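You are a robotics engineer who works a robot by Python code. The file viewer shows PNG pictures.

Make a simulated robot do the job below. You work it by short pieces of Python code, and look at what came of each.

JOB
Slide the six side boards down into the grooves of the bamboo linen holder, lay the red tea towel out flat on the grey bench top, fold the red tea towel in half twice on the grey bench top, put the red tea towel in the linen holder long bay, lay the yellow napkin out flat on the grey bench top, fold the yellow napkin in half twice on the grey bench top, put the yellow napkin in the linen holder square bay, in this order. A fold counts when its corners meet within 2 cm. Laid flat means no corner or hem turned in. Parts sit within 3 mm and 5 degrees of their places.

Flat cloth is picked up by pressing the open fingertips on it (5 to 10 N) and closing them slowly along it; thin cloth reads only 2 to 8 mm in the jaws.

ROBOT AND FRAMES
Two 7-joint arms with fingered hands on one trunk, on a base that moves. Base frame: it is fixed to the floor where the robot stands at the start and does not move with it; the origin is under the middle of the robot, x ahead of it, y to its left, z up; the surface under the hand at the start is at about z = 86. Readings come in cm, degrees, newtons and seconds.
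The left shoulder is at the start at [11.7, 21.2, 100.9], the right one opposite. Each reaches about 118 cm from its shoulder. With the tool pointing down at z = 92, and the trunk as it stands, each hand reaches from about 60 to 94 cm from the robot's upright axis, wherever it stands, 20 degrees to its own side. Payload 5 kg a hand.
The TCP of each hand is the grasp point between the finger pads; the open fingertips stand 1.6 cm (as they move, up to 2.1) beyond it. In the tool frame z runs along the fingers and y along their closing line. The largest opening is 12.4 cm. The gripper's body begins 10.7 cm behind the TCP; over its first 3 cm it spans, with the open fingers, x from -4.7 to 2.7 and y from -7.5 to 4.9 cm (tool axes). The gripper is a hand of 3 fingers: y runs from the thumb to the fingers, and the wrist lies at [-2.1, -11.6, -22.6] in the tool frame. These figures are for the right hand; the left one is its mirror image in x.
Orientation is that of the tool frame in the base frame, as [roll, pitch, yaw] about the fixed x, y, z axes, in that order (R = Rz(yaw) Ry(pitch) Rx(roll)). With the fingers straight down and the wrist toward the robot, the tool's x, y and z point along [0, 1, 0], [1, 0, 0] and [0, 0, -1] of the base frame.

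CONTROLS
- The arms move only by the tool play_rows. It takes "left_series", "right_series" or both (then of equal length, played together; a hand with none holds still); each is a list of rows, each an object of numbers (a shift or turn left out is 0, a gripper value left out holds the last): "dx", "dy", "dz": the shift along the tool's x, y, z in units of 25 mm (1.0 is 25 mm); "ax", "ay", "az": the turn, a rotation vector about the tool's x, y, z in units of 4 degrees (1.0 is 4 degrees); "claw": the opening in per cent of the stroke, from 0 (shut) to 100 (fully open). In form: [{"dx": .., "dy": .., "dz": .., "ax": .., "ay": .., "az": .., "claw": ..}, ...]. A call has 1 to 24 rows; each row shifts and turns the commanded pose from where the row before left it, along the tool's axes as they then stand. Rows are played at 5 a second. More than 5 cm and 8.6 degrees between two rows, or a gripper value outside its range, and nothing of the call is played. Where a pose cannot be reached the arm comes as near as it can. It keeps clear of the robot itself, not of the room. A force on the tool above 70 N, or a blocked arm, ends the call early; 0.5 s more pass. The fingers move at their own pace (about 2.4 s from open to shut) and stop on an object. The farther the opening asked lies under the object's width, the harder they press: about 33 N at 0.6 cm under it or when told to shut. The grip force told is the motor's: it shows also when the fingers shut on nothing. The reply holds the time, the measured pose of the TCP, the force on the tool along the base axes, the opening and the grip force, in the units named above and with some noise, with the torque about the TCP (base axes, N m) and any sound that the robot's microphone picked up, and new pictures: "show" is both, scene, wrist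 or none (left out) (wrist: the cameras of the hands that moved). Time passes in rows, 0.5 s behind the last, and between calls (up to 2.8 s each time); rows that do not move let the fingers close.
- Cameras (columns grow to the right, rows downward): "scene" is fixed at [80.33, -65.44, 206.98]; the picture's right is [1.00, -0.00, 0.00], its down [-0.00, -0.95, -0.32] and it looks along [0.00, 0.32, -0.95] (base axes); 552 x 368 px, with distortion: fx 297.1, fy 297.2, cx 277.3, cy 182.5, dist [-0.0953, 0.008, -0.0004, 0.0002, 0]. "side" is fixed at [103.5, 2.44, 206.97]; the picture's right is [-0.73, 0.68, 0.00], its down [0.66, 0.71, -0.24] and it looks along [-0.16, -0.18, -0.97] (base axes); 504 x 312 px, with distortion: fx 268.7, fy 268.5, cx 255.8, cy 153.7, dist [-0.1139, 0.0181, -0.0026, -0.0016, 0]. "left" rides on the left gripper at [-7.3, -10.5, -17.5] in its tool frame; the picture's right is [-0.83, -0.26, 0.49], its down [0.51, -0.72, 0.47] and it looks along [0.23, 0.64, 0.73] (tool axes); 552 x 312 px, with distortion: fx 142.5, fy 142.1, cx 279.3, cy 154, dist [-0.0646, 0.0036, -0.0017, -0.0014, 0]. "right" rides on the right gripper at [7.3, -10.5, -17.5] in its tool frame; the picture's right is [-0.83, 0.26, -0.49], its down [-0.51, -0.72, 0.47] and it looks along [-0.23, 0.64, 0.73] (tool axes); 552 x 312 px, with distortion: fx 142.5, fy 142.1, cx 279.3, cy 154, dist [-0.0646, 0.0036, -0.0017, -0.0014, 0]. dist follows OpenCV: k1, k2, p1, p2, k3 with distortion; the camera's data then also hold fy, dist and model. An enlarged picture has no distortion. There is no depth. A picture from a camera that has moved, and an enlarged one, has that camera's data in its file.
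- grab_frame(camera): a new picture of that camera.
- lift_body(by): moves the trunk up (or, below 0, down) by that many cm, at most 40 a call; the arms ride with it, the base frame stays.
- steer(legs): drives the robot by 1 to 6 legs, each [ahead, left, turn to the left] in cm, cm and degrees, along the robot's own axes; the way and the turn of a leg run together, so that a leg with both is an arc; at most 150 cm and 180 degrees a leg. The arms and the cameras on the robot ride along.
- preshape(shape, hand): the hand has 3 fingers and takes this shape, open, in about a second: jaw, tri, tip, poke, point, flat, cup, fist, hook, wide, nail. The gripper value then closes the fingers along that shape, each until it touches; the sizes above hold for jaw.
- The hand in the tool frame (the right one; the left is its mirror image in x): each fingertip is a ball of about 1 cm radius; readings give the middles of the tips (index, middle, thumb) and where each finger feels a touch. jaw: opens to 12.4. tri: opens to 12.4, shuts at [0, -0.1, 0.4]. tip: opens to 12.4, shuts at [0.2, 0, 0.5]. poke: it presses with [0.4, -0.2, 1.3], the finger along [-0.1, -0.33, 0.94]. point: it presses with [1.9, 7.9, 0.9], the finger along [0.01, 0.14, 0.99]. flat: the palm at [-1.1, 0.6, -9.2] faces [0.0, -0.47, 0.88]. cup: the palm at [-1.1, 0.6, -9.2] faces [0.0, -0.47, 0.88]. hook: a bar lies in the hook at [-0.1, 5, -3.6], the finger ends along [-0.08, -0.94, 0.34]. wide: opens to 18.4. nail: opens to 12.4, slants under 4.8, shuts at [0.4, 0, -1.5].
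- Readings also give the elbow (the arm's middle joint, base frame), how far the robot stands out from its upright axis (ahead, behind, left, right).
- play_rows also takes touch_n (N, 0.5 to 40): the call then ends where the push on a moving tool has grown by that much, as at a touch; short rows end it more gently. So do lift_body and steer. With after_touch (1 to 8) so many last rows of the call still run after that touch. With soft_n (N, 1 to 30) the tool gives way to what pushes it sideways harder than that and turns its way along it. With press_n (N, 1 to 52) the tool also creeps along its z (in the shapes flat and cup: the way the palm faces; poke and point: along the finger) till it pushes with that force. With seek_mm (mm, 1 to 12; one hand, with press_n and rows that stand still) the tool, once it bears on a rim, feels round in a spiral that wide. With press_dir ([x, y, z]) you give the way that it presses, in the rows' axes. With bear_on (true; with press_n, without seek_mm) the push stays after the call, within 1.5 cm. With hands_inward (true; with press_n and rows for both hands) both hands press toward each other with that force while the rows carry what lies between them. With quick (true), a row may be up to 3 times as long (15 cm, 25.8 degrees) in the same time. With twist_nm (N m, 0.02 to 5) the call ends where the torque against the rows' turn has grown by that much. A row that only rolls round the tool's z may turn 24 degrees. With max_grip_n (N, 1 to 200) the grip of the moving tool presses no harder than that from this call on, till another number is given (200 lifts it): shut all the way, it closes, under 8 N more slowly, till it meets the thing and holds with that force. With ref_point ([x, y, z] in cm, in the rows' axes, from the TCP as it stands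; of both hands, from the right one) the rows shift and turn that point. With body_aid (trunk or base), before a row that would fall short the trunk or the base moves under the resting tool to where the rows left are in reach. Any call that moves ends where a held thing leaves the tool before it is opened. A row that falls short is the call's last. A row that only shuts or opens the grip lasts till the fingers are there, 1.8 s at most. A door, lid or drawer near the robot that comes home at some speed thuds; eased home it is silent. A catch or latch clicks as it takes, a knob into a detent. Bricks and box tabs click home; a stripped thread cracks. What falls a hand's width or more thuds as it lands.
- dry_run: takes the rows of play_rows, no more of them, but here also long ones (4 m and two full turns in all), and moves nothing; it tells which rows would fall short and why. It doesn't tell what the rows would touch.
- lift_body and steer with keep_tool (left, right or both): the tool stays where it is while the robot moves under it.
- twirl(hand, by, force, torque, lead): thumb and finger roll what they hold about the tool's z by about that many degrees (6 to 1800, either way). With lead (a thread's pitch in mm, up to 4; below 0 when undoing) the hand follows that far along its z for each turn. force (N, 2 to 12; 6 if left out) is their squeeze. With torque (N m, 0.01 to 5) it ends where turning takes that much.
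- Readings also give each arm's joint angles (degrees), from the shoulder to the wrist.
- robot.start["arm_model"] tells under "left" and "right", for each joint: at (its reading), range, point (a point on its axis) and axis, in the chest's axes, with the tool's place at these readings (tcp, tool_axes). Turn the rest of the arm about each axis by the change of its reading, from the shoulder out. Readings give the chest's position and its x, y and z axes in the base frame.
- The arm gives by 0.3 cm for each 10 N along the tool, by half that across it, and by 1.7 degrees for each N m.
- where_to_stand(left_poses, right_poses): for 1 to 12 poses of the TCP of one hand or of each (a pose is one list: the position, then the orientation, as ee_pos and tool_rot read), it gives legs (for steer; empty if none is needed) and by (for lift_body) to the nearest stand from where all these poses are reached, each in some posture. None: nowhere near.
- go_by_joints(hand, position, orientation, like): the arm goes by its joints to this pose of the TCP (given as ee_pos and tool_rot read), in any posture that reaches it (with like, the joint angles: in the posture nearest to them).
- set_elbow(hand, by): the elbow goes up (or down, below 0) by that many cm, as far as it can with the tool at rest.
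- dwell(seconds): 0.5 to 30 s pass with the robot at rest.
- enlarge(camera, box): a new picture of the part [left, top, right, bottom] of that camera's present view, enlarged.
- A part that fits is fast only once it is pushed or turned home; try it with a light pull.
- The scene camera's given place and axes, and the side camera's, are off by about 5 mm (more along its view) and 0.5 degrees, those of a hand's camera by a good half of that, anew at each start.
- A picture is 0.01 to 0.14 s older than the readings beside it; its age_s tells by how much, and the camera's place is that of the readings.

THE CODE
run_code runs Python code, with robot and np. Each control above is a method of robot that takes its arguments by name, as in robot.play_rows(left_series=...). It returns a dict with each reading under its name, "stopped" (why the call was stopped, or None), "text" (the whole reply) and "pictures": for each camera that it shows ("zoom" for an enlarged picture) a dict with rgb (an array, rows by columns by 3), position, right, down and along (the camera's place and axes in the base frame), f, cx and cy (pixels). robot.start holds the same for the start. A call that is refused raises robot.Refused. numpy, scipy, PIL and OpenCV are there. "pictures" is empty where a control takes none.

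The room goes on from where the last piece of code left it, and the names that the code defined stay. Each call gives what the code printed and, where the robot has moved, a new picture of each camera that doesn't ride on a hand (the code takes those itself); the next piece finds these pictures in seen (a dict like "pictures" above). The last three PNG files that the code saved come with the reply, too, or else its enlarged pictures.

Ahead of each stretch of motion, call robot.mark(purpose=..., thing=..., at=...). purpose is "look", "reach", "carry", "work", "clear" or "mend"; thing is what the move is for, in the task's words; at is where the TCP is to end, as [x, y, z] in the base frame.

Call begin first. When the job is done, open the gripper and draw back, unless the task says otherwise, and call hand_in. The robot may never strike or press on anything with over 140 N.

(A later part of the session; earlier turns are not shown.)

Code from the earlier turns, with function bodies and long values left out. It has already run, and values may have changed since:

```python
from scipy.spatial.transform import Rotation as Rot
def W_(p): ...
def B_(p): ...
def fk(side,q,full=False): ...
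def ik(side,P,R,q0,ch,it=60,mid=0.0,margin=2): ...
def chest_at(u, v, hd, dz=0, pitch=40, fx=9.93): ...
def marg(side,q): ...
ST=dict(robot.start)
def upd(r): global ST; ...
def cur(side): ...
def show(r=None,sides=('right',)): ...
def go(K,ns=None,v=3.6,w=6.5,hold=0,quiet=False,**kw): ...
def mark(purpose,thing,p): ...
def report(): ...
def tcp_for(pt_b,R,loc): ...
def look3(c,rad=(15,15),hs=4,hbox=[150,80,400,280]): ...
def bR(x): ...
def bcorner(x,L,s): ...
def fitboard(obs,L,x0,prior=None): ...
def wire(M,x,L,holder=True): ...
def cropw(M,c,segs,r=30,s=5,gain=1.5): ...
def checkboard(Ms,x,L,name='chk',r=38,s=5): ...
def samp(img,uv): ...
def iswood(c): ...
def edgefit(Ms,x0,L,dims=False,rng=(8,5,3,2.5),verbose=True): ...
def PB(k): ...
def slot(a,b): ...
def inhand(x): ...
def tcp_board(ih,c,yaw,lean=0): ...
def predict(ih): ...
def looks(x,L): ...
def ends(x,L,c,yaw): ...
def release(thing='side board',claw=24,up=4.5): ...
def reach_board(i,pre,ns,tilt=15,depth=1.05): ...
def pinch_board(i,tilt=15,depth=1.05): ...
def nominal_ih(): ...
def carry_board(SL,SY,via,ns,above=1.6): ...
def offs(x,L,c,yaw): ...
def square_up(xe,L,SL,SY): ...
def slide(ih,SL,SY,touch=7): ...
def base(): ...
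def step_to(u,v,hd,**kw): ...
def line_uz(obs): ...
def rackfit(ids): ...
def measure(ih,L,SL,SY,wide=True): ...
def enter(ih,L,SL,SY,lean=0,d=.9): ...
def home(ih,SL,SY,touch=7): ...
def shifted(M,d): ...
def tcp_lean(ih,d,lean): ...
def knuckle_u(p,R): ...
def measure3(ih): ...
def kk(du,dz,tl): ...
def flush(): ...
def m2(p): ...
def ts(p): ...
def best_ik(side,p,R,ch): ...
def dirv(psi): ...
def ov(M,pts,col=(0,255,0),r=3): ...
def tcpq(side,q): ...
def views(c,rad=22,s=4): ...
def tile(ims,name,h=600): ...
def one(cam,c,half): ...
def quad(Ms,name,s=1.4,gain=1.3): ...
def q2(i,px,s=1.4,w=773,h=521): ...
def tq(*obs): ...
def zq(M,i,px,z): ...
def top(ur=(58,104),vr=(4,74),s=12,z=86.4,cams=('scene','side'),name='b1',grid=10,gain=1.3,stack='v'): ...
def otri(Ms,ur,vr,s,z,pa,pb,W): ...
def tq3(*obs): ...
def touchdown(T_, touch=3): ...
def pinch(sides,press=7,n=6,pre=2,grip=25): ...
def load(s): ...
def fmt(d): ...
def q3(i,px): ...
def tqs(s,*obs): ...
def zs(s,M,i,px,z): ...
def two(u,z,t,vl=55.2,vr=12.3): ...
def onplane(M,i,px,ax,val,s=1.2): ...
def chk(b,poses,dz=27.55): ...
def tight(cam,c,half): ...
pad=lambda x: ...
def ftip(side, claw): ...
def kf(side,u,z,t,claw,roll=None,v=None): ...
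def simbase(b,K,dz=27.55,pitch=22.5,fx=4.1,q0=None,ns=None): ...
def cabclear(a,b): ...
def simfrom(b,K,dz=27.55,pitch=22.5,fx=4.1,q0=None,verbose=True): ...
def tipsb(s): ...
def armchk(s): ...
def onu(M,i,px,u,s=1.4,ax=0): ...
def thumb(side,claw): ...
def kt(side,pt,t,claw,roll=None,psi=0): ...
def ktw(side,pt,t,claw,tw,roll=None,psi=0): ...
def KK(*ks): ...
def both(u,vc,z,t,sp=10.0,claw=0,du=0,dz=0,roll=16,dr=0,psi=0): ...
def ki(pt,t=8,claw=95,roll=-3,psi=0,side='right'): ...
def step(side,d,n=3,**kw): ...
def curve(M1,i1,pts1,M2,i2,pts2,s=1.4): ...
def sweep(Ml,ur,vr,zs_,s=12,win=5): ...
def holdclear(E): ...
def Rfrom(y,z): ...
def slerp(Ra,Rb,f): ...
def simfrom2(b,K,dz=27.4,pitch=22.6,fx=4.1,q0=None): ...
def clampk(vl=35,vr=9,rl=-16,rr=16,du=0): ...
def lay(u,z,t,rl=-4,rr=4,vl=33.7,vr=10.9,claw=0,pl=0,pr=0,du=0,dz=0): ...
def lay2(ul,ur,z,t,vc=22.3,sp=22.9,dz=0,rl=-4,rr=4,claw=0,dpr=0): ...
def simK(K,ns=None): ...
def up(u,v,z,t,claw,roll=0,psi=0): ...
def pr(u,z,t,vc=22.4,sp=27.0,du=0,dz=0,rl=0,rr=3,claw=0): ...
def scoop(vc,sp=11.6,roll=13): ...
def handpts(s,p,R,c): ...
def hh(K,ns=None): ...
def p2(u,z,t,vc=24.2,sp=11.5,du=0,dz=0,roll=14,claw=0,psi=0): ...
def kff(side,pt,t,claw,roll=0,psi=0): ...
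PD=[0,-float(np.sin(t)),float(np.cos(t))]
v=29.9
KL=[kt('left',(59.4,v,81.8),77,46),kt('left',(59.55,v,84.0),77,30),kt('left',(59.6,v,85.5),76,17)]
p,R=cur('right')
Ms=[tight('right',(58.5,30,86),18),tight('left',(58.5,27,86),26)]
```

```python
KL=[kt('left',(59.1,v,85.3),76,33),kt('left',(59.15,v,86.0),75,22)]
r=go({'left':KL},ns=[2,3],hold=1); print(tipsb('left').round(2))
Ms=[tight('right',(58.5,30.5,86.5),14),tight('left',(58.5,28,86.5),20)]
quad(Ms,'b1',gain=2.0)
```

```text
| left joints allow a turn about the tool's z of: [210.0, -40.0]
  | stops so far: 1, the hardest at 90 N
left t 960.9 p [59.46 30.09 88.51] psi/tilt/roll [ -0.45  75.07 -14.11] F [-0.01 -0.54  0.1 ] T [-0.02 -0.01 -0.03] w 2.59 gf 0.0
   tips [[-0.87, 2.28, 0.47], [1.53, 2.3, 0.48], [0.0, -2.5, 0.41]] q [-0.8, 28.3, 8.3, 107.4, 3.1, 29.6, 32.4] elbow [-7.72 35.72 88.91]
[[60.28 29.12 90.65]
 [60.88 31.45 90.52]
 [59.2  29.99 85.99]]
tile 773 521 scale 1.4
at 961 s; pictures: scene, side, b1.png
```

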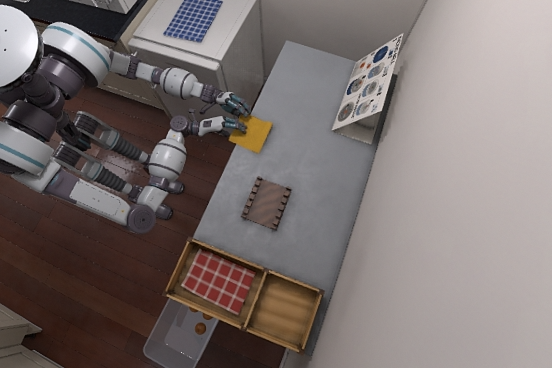

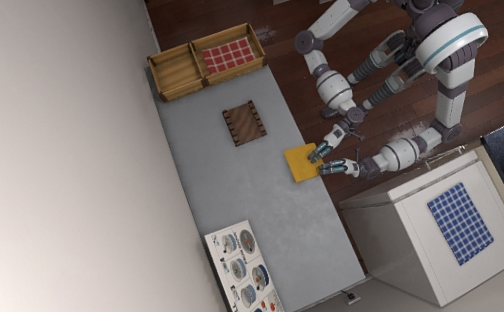

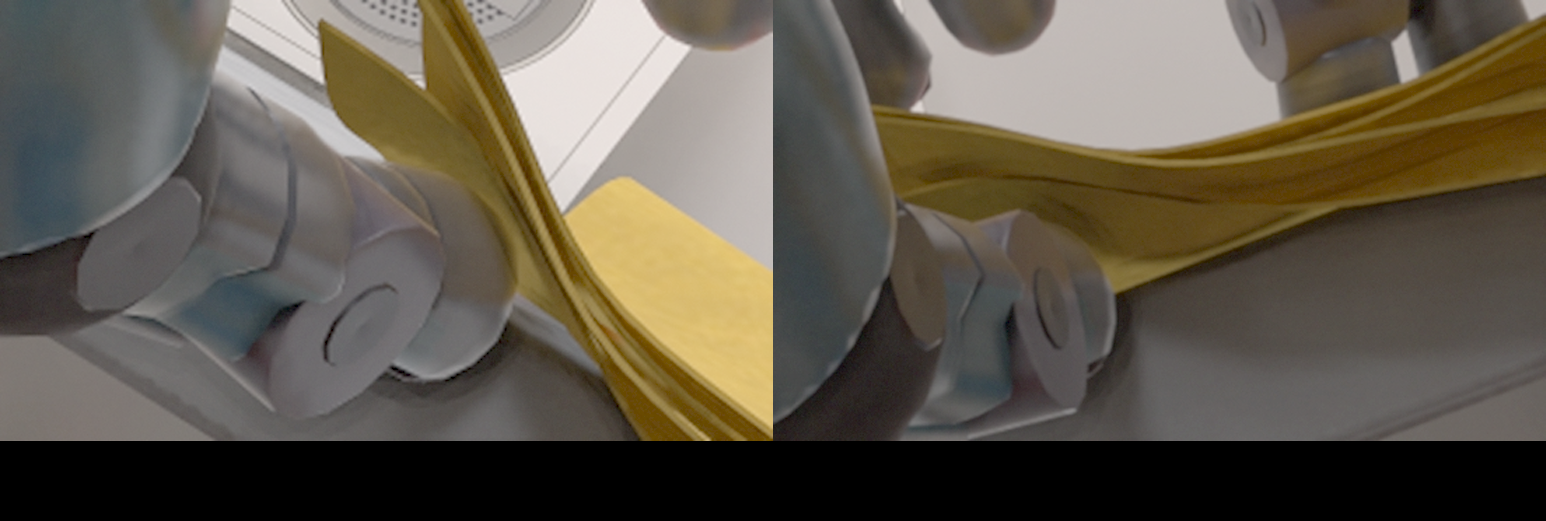

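```python
KL=[kt('left',(59.2,v,85.9),75,9),kt('left',(59.2,v,85.9),75,0)]
r=go({'left':KL},ns=[3,2],hold=3,max_grip_n=15); print(tipsb('left').round(2))
Ms=[tight('right',(58.5,30,87),18),tight('left',(58.5,27,87),26)]
quad(Ms,'b2',gain=2.0)
pl,Rl=cur('left')
KR=[kff('right',(61.6,23.5,88.8),48,69,3,16),kf('right',61.6,89.8,56,64,15,v=19),kt('right',(58.3,18.6,79.4),72,62,15),kt('right',(59.2,18.6,79.6),77,60,15)]
K={'right':KR,'left':[(pl,Rl,0)]*4}; simK(K,[2,4,4,2]); tr=hh(K,[2,4,4,2])
s='right'; print([ (tr[s][0][i]+B_(tr[s][1][i]@thumb(s,tr[s][2][i]))).round(1).tolist() for i in range(0,len(tr[s][0]))]); print([ (tr[s][0][i]+B_(tr[s][1][i]@ftip(s,tr[s][2][i]))).round(1).tolist() for i in range(0,len(tr[s][0]))])
```

```text
| left joints allow a turn about the tool's z of: [200.0, -50.0]
  | stops so far: 1, the hardest at 90 N
left t 963.7 p [59.06 29.72 87.07] psi/tilt/roll [ -0.02  74.83 -14.67] F [-0.2   0.78  1.  ] T [ 0.   -0.03 -0.03] w 0.0 gf 15.4
   tips [[-0.83, 0.75, 0.67], [1.6, 0.75, 0.54], [0.0, -1.24, 0.51]] q [-1.0, 27.7, 7.8, 106.1, 2.8, 31.0, 31.9] elbow [-7.94 34.88 88.88]
[[59.68 28.75 87.68]
 [60.15 31.13 87.55]
 [59.21 29.59 85.74]]
tile 773 521 scale 1.4
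right [2 4 4 2] err 0.00 marg 30 cab 37.8 hold 24 [ 45.   8. -80.  88. -95. -70. 109.] [ 27. -32.  85.]
left [2 4 4 2] err 0.00 marg 38 cab 10.7 hold 69 [ -1.  28.   8. 106.   4.  31.  31.] [-8. 35. 89.]
hand-hand gap [2.1 2.1 2.4 3.3 4.6 4.5 4.  3.  1.9 1.6 2.  2.4 2.7] worst [1.63 0.   0.  ]
[[54.2, 22.0, 79.4], [54.3, 22.0, 80.2], [54.4, 21.8, 81.0], [54.6, 21.4, 81.4], [54.8, 20.5, 81.6], [55.1, 19.6, 81.8], [55.4, 19.1, 81.8], [56.0, 18.9, 81.4], [56.8, 18.8, 80.6], [57.6, 18.7, 79.8], [58.3, 18.6, 79.4], [58.9, 18.6, 79.5], [59.2, 18.6, 79.6]]
[[61.9, 22.7, 87.2], [62.0, 22.5, 87.9], [62.0, 22.3, 88.8], [62.0, 21.5, 89.1], [61.9, 19.9, 89.4], [61.7, 18.4, 89.7], [61.6, 17.6, 89.8], [61.6, 17.3, 89.7], [61.7, 17.2, 89.2], [61.9, 17.1, 88.7], [62.0, 17.1, 88.6], [62.0, 17.1, 88.7], [62.0, 17.1, 88.8]]
at 964 s; pictures: scene, side, b2.png
```

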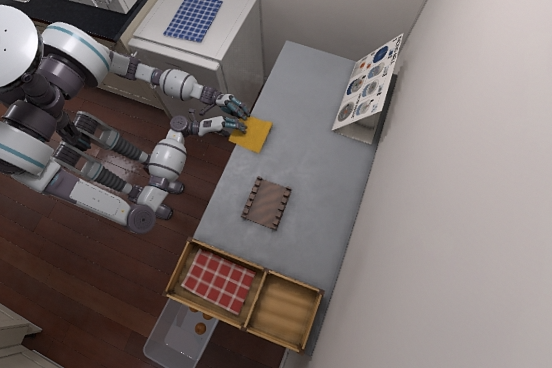

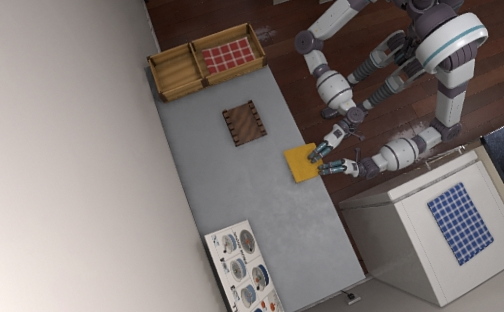

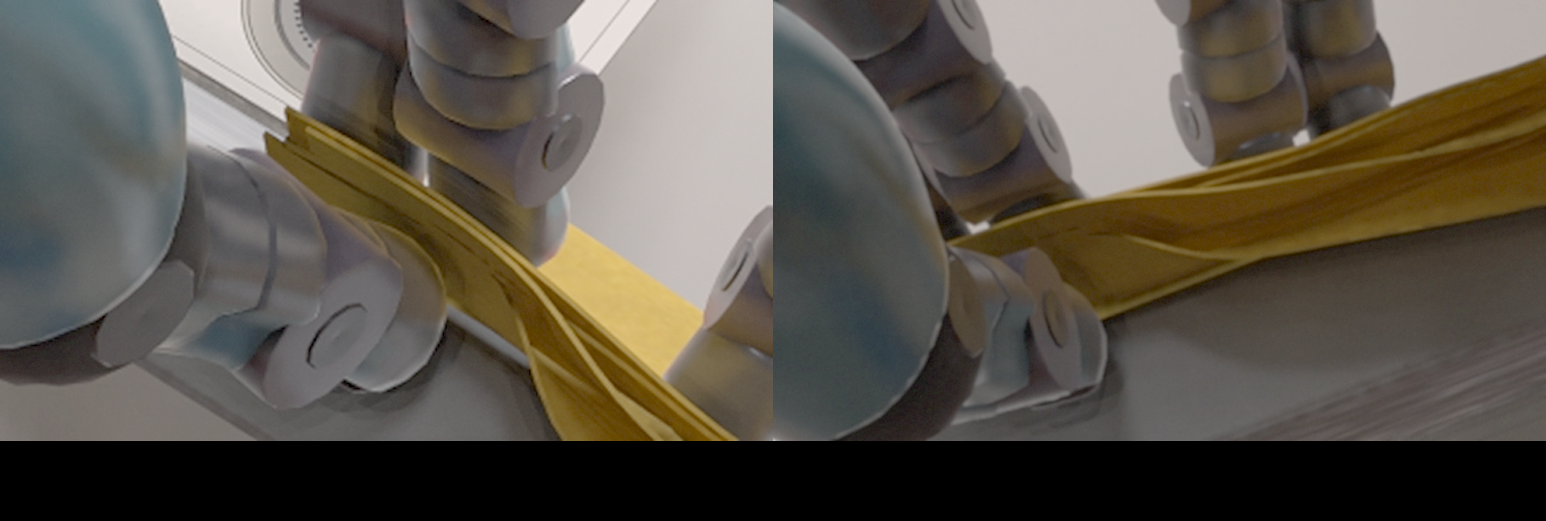

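```python
KR=[kff('right',(61.6,23.5,88.9),48,69,3,16),kf('right',61.6,90.0,56,66,15,v=19),kt('right',(58.2,18.7,79.5),72,67,15),kt('right',(59.1,18.8,80.2),77,60,15)]
mark('reach','yellow napkin',(59.3,18.8,87))
r=go({'right':KR},ns=[2,4,4,2],hold=1); print(tipsb('right').round(2))
Ms=[tight('left',(58.5,20,85),26),tight('right',(58.5,22,85),30),one('scene',(59,18,86),12),one('side',(59,18,86),12)]
quad(Ms,'b1',gain=1.9)
```

```text
| right joints allow a turn about the tool's z of: [110.0, -260.0]
  | stops so far: 1, the hardest at 90 N
right t 966.9 p [60.03 18.65 84.82] psi/tilt/roll [-0.11 76.57 14.79] F [ 0.61 -0.19  0.4 ] T [-0.03 -0.02  0.  ] w 7.47 gf 0.0
   tips [[0.85, 4.6, 0.51], [-1.46, 4.74, 0.53], [-0.03, -4.8, 0.39]] q [60.7, 7.9, -99.1, 88.7, -77.8, -87.0, 109.2] elbow [ 36.89 -31.56  90.84]
[[61.37 19.6  89.23]
 [61.99 17.37 89.22]
 [59.29 18.72 80.06]]
tile 773 521 scale 1.4
at 967 s; pictures: scene, side, b1.png
```

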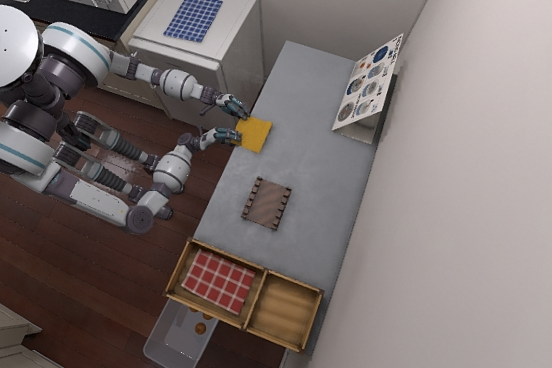

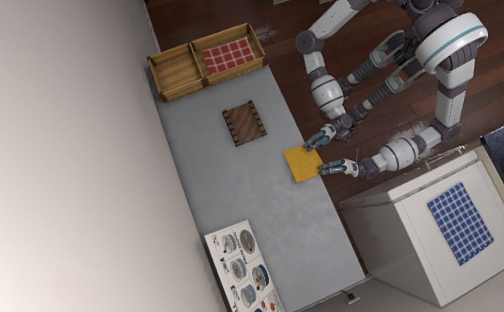

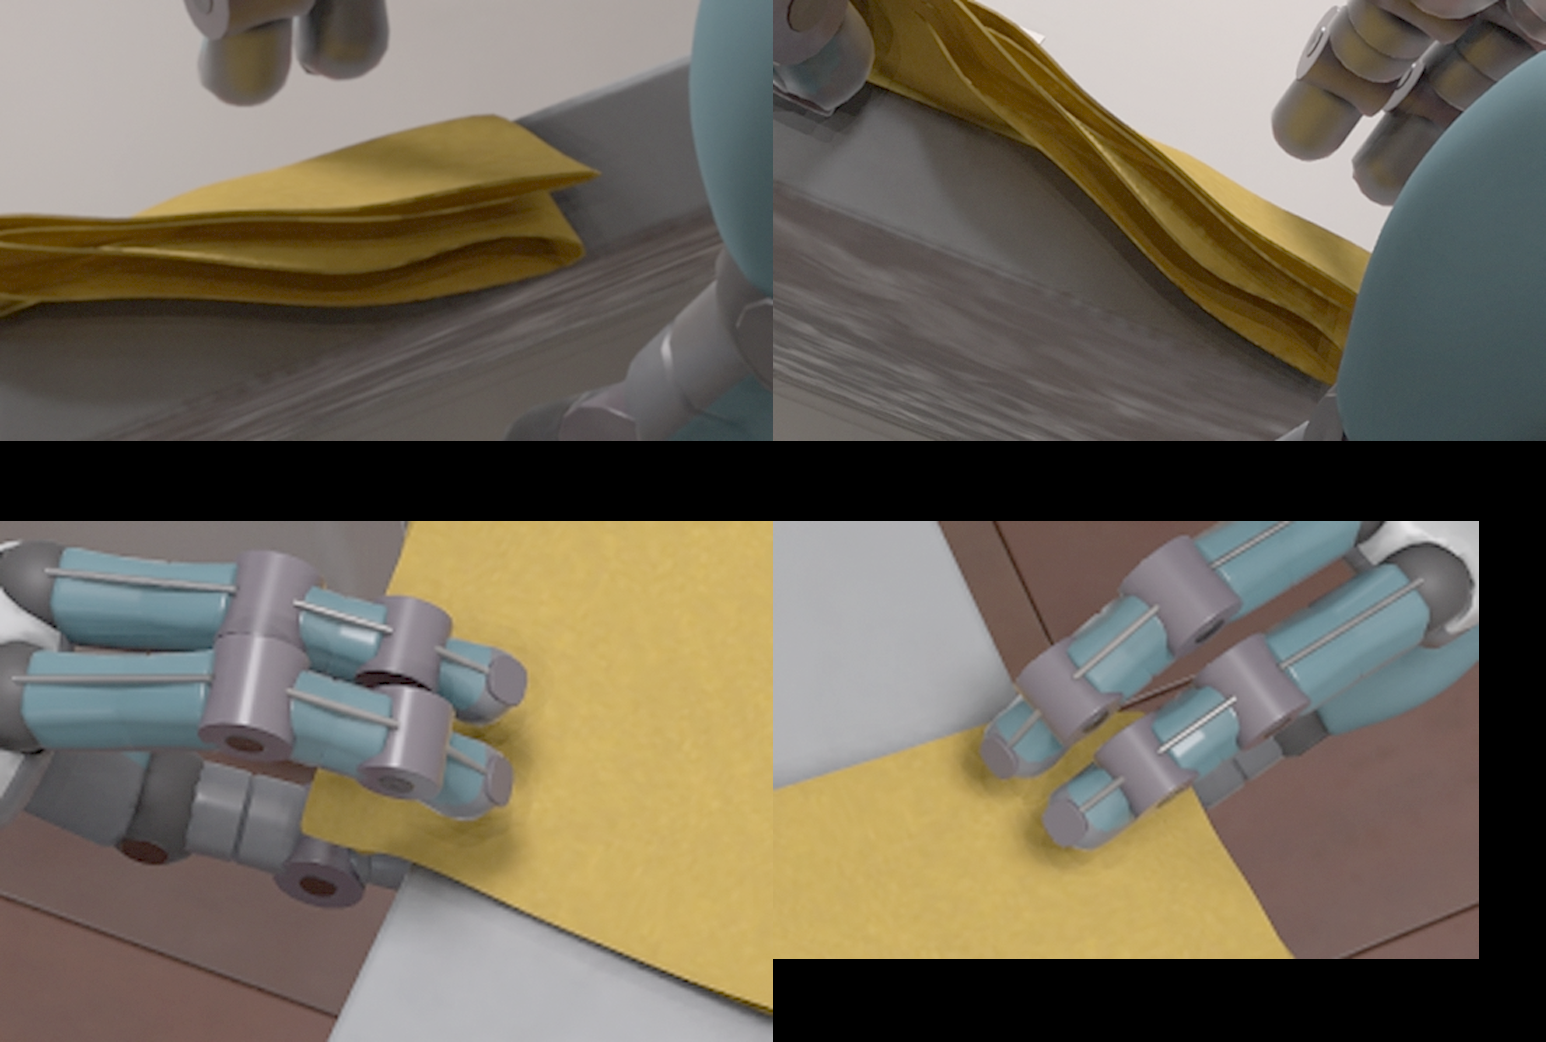

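```python
print('top corner',tqs(1.4,(Ms[0],0,(600,173)),(Ms[2],2,(303,828))))
curve(Ms[0],0,[(200,297),(380,306),(500,283)],Ms[1],1,[(1000,125),(1080,200),(1150,268),(1230,328),(1335,385)])
for u in (58,58.7,59.4): print(u,onu(Ms[0],0,(380,306),u),onu(Ms[0],0,(500,283),u),onu(Ms[0],0,(583,254),u))
```

```text
top corner (array([57.34, 16.78, 84.09]), array([0.07, 0.07]))
(200, 297) [64.86 21.93 85.54] 0.005
(380, 306) [58.02 20.62 83.43] 0.003
(500, 283) [58.02 18.72 83.1 ] 0.001
58 [58.   20.63 83.43] [58.   18.73 83.1 ] [58.   17.33 83.06]
58.7 [58.7  20.4  83.48] [58.7  18.44 83.14] [58.7  16.99 83.11]
59.4 [59.4  20.18 83.54] [59.4  18.15 83.19] [59.4  16.65 83.15]
at 967 s; pictures: none, as the robot has not moved
```

```python
vr=18.9
KR=[kt('right',(59.8,vr,81.3),78,52,15),kt('right',(59.1,vr,82.9),78,41,15),kt('right',(58.8,vr,84.4),77,30,15),kt('right',(58.7,vr,85.6),75,20,15)]
pl,Rl=cur('left'); hh({'right':KR,'left':[(pl,Rl,0)]*4},[2,3,2,2])
r=go({'right':KR},ns=[2,3,2,2],hold=1); print(tipsb('right').round(2))
Ms=[tight('left',(58.5,20,86.5),22),tight('right',(58.5,22,86.5),30)]
quad(Ms,'b1',gain=1.9)
```

```text
hand-hand gap [2.4 2.4 2.3 2.2 2.  1.9 1.7 1.6 1.6 1.6] worst [1.59 0.   0.  ]
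  | right joints allow a turn about the tool's z of: [120.0, -260.0]
  | stops so far: 1, the hardest at 90 N
right t 972.5 p [59.01 18.76 88.02] psi/tilt/roll [-0.34 75.19 15.43] F [ 0.17 -0.15 -0.8 ] T [-0.02  0.03 -0.02] w 2.69 gf 0.1
   tips [[0.96, 1.99, 0.47], [-1.67, 2.17, 0.48], [0.0, -2.22, 0.27]] q [61.5, 8.9, -98.2, 94.3, -75.7, -86.6, 105.1] elbow [ 37.61 -32.47  91.54]
[[59.72 19.81 89.89]
 [60.43 17.27 89.89]
 [58.69 18.83 85.81]]
tile 773 521 scale 1.4
at 973 s; pictures: scene, side, b1.png
```

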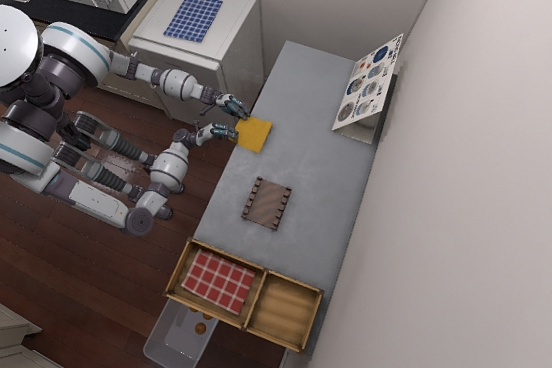

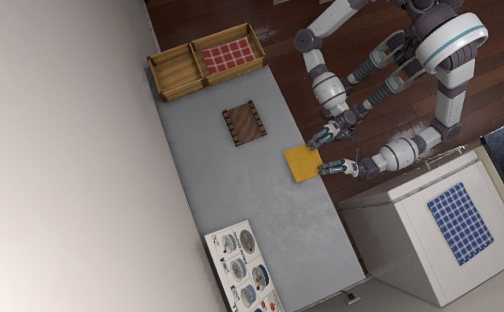

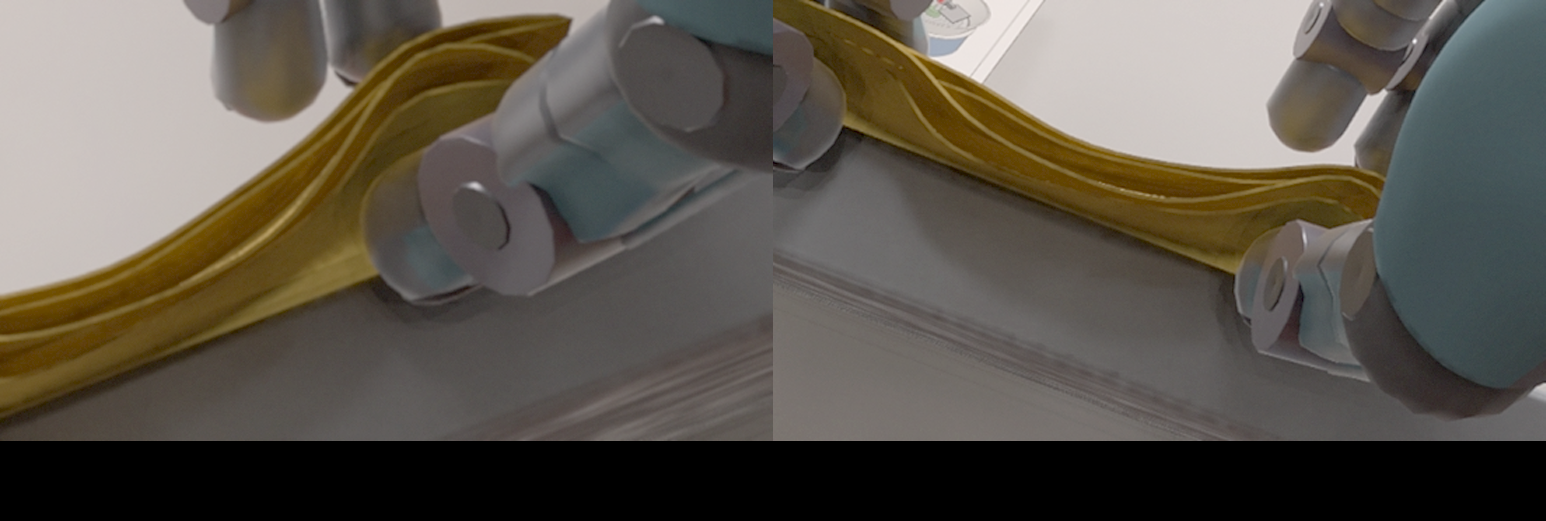

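```python
KR=[kt('right',(58.7,vr,85.8),75,8,15),kt('right',(58.7,vr,85.9),75,0,15)]
r=go({'right':KR},ns=[3,2],hold=3,max_grip_n=15); print(tipsb('right').round(2))
Ms=[tight('left',(58.5,21,87),28),tight('right',(58.5,27,87),28)]
quad(Ms,'b1',gain=1.9)
Mt=top((53,79),(10,38),s=24,stack='h',grid=2,name='b2',z=86.7)
def boxd(P,lo,hi): return np.linalg.norm(np.maximum(np.maximum(np.array(lo)-P,P-np.array(hi)),0),axis=-1).min()
def armclear(s,q,ch):
    pts=fk(s,q,True)[2]; E,Wr=[B_(ch[1]@pts[i]+ch[0]) for i in (3,5)]; P=E+(Wr-E)*np.linspace(0,1,15)[:,None]
    return boxd(P,(61.5,-52.5,0),(116.5,-29,94.2)),min(boxd(P,(60.7,-53,83),(121,81,86.2)),boxd(P,(75.5,-14.5,86),(92,5.5,88.8))),E,Wr
def simb(b,K,q0=None):
    ch=chest_at(*b,27.4,22.6,4.1)
    for s in K:
        q=np.array(ST[s+'_joint angles'] if q0 is None else q0[s],float); out=[]
        p0,R0=fk(s,q); keys=[(B_(ch[1]@p0+ch[0]),ch[1]@R0,0)]+list(K[s])
        for a,c in zip(keys[:-1],keys[1:]):
            rv=Rot.from_matrix(a[1].T@c[1]).as_rotvec()
            for t in np.linspace(0,1,9)[1:]:
                p=np.add(np.multiply(a[0],1-t),np.multiply(c[0],t)); R=a[1]@Rot.from_rotvec(rv*t).as_matrix()
                q,e=ik(s,W_(p),R,q,ch,mid=.05,it=20); h,bn,E,Wr=armclear(s,q,ch); out.append((e,marg(s,q).min(),h,bn))
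        out=np.array(out)[16:]; print(b,s,'err %.2f marg %.0f holder %.1f bench %.1f'%(out[:,0].max(),out[:,1].min(),out[:,2].min(),out[:,3].min()),q.round(0),'E',E.round(0),'W',Wr.round(0))
kw=dict(sp=11.0,roll=15.5)
for b in ((19,-41,0),(14,-41,0),(19,-36,-3)):
    d=np.array(b[:2])-base()[:2]
    K=KK(p2(60+d[0],100,62,vc=22+d[1],**kw),p2(82+d[0],112,40,vc=-5+d[1],**kw),p2(110.5,111,30,vc=-40.6,**kw),p2(110.5,101,30,vc=-40.6,**kw),p2(102,92.8,33,vc=-40.6,**kw))
    simb(b,K)
```

```text
| right joints allow a turn about the tool's z of: [120.0, -260.0]
  | stops so far: 1, the hardest at 90 N
right t 977.6 p [58.89 18.65 86.92] psi/tilt/roll [ 0.07 74.9  15.13] F [-0.28 -0.11  1.9 ] T [ 0.05 -0.07  0.  ] w 0.0 gf 14.8
   tips [[0.87, 0.64, 0.64], [-1.56, 0.87, 0.55], [-0.02, -1.36, 0.43]] q [60.8, 8.8, -98.3, 93.5, -76.0, -86.5, 105.8] elbow [ 37.04 -32.56  91.29]
[[59.43 19.66 87.44]
 [60.03 17.29 87.52]
 [58.94 18.74 85.5 ]]
tile 773 521 scale 1.4
(19, -41, 0) left err 0.00 marg 28 holder 9.8 bench 9.1 [ 49.  25. -34. 106.   2. -48.  49.] E [47. -1. 91.] W [ 81. -27. 104.]
(19, -41, 0) right err 0.00 marg 29 holder 10.2 bench 17.6 [ 56.  32. -46. 105.  -1. -49.  62.] E [ 50. -85.  95.] W [ 81. -54. 104.]
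(14, -41, 0) left err 0.00 marg 29 holder 9.9 bench 10.5 [ 54.  23. -35.  98.   4. -45.  47.] E [46. -3. 92.] W [ 81. -27. 104.]
(14, -41, 0) right err 0.00 marg 30 holder 10.2 bench 17.7 [ 60.  29. -46.  98.   1. -45.  60.] E [ 48. -83.  96.] W [ 81. -54. 104.]
(19, -36, -3) left err 0.00 marg 26 holder 9.9 bench 8.2 [ 49.  23. -35. 106.  -3. -51.  52.] E [49.  1. 90.] W [ 81. -27. 104.]
(19, -36, -3) right err 0.00 marg 31 holder 10.2 bench 17.7 [ 57.  33. -46. 104.   3. -45.  60.] E [ 48. -83.  96.] W [ 81. -54. 104.]
at 979 s; pictures: scene, side, b1.png, b2.png
```

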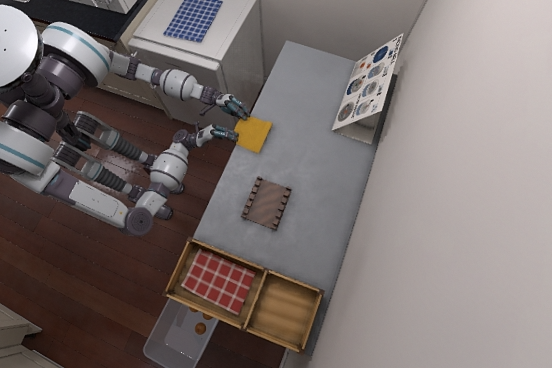

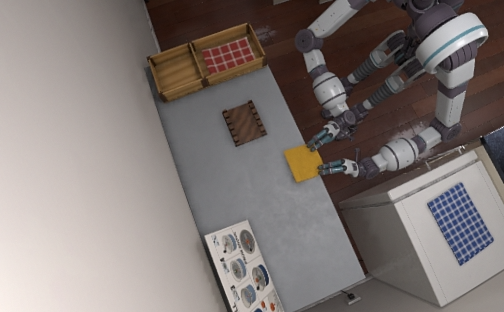

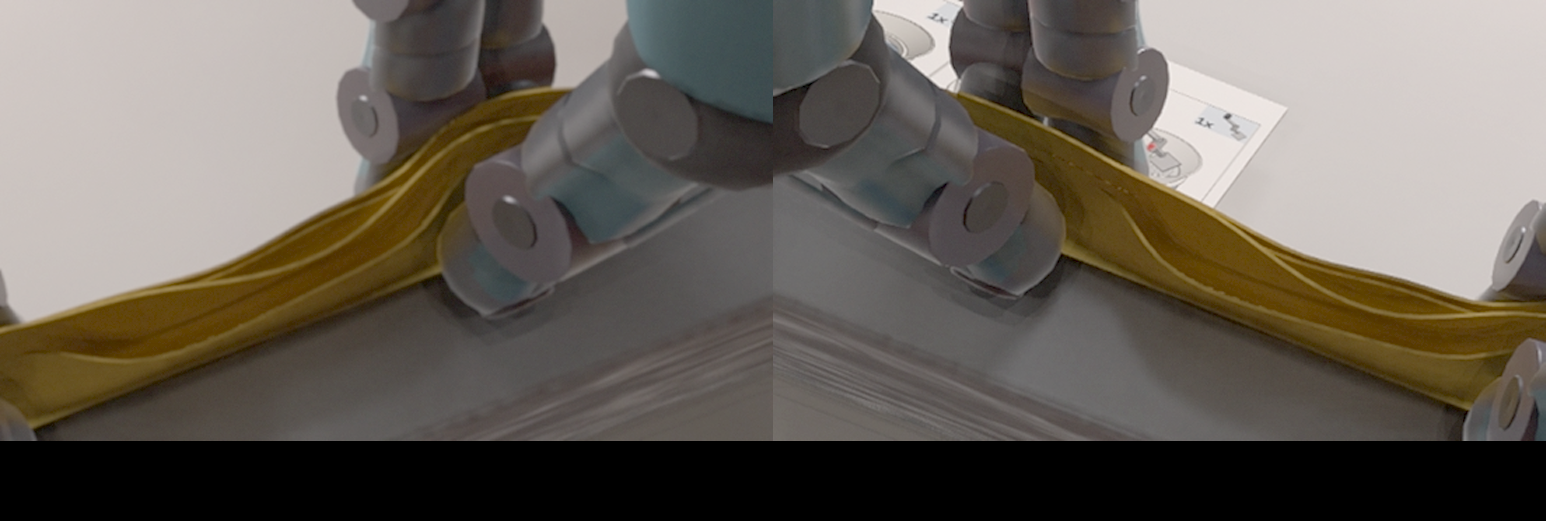

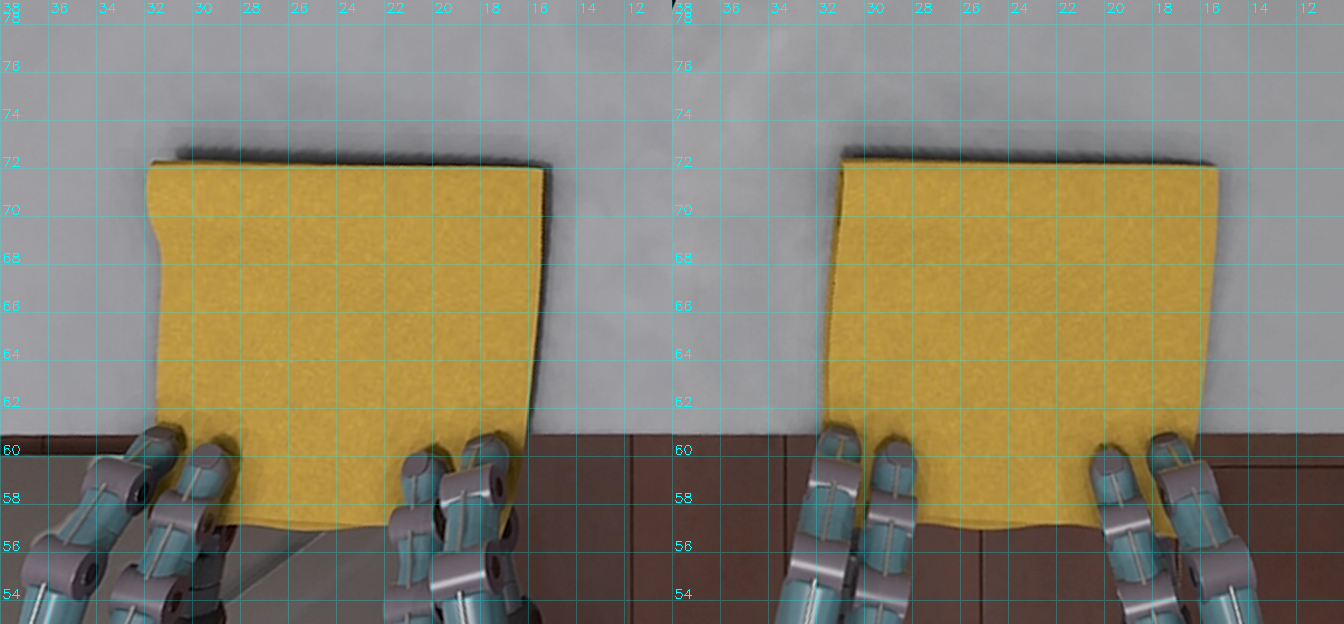

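```python
kw=dict(sp=11.1,roll=15)
K=KK(p2(60.5,93,68,vc=24.1,du=.2,**kw),p2(66,103,54,vc=21.5,**kw),p2(80,112.5,36,vc=1,**kw))
simK(K,[3,5,9]); tr=hh(K,[3,5,9])
mark('carry','yellow napkin',(80,1,112.5))
r=go(K,ns=[3,5,9],hold=0); armchk('left'); armchk('right')
mark('carry','yellow napkin',(94,-34,112.5))
r=step_to(15,-41,0); show(r,('left','right'))
Ms=[one('scene',(100,-38,100),50),one('side',(100,-38,100),45),one('left',(100,-38,95),100),one('right',(100,-38,95),100)]
quad(Ms,'b1')
```

```text
left [3 5 9] err 0.00 marg 16 cab 10.3 hold 32 [ 58.  35. -28. 120.  19. -62.  45.] [31. 40. 98.]
right [3 5 9] err 0.00 marg 24 cab 40.3 hold 20 [ 65.  22. -41. 118.   2. -73.  55.] [ 41. -44.  98.]
hand-hand gap [1.8 1.8 1.7 1.7 1.6 1.6 1.6 1.6 1.7 1.7 1.7 1.7 1.7 1.7 1.7 1.7 1.7 1.7] worst [1.6 0.  0. ]
  | left joints allow a turn about the tool's z of: [230.0, -80.0]
  | right joints allow a turn about the tool's z of: [60.0, -70.0]
  | stops so far: 1, the hardest at 90 N
left t 983.2 p [ 79.88   6.53 112.76] psi/tilt/roll [  0.    35.98 -14.76] F [ 0.52  0.31 -0.8 ] T [-0.02  0.06 -0.02] w 0.0 gf 6.6
   tips [[-0.83, 0.72, 0.61], [1.56, 0.74, 0.59], [-0.03, -1.45, 0.59]] q [57.4, 33.7, -26.4, 120.3, 18.4, -62.9, 43.1] elbow [31.26 38.76 97.33]
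right t 983.2 p [ 79.79  -4.33 112.51] psi/tilt/roll [-0.21 36.22 15.19] F [-0.09 -0.04 -0.9 ] T [-0.04  0.01 -0.01] w 0.0 gf 15.0
   tips [[0.87, 0.7, 0.6], [-1.47, 0.49, 0.43], [0.0, -1.12, 0.61]] q [79.5, 33.1, -59.6, 118.3, 4.8, -72.6, 73.7] elbow [ 44.8  -51.63 107.86]
left elbow [31.3 38.9 97.4] wrist [ 58.   14.4 122.9] cab 16.3
right elbow [ 44.7 -51.8 107.7] wrist [ 57.9 -12.2 122.7] cab 76.7
leg [ 13.3 -32.7  -2. ] base [ 15.21 -40.76   0.1 ]
  | stops so far: 1, the hardest at 90 N
left t 986.5 p [ 94.25 -27.87 112.62] psi/tilt/roll [ -1.67  36.08 -14.78] F [ 0.04 -0.09 -0.2 ] T [0.02 0.01 0.  ] w 0.0 gf 6.9
   tips [[-0.83, 0.72, 0.61], [1.56, 0.74, 0.59], [-0.03, -1.45, 0.59]] q [57.4, 33.6, -26.4, 120.3, 18.4, -62.9, 43.1] elbow [46.81  6.16 97.22]
right t 986.5 p [ 93.93 -38.88 112.44] psi/tilt/roll [-1.81 36.22 15.19] F [-0.04 -0.45 -0.2 ] T [ 0.01 -0.01  0.01] w 0.0 gf 15.0
   tips [[0.87, 0.7, 0.6], [-1.47, 0.49, 0.43], [0.0, -1.12, 0.61]] q [79.5, 33.1, -59.6, 118.2, 4.7, -72.5, 73.7] elbow [ 57.49 -84.91 107.79]
tile 773 521 scale 1.4
at 987 s; pictures: scene, side, b1.png
```

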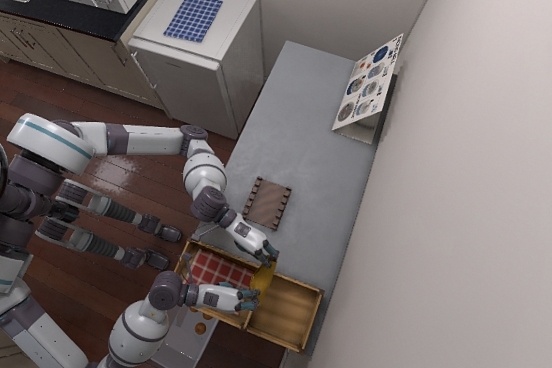

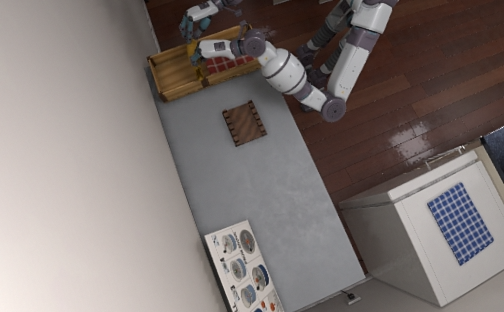

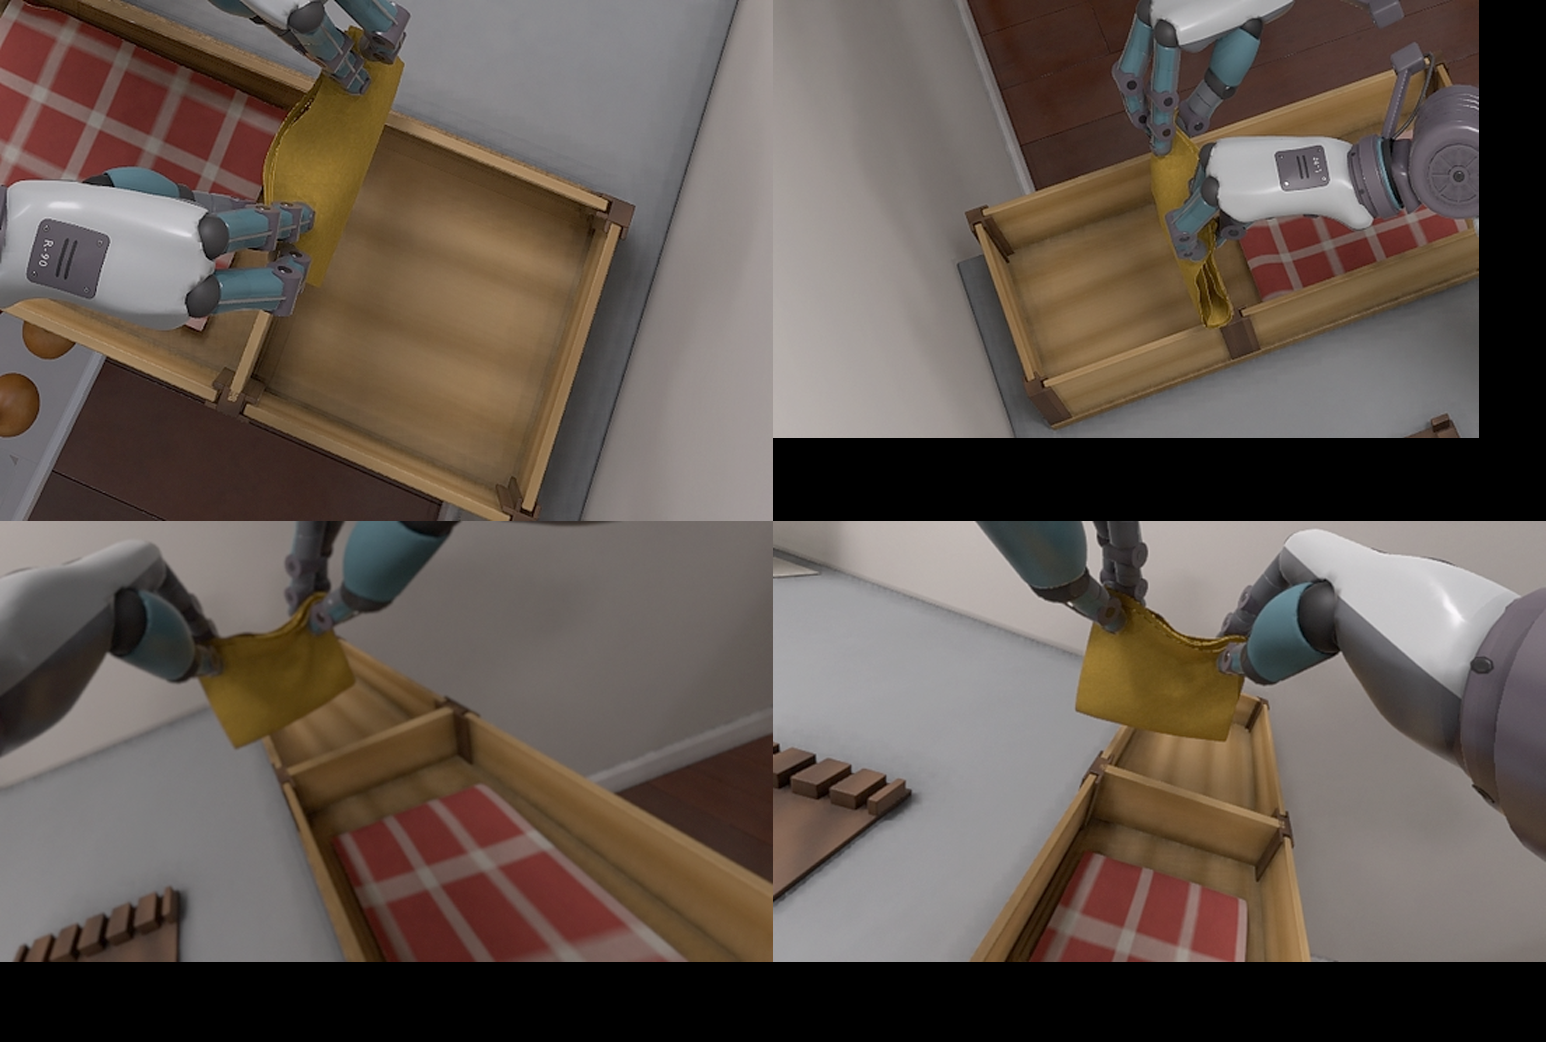

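```python
print('BL',tqs(1.4,(Ms[0],0,(403,58)),(Ms[2],2,(237,749)),(Ms[3],3,(1075,712))))
print('BR',tqs(1.4,(Ms[0],0,(322,287)),(Ms[2],2,(355,680)),(Ms[3],3,(1226,741))))
Mt=top((88,120),(-56,-24),s=22,stack='h',grid=2,name='b2',z=94.2)
M3=[one('side',(95,-27,106),14),one('scene',(95,-28,108),14),tight('right',(94,-28,111),22),tight('left',(94,-39,111),22)]
quad(M3,'b1',gain=1.7)
```

```text
BL (array([ 96.9 , -25.44,  97.42]), array([0.25, 0.44, 0.61]))
BR (array([ 97.2 , -42.14, 100.16]), array([0.41, 0.51, 0.17]))
tile 773 521 scale 1.4
at 987 s; pictures: b2.png, b1.png
```

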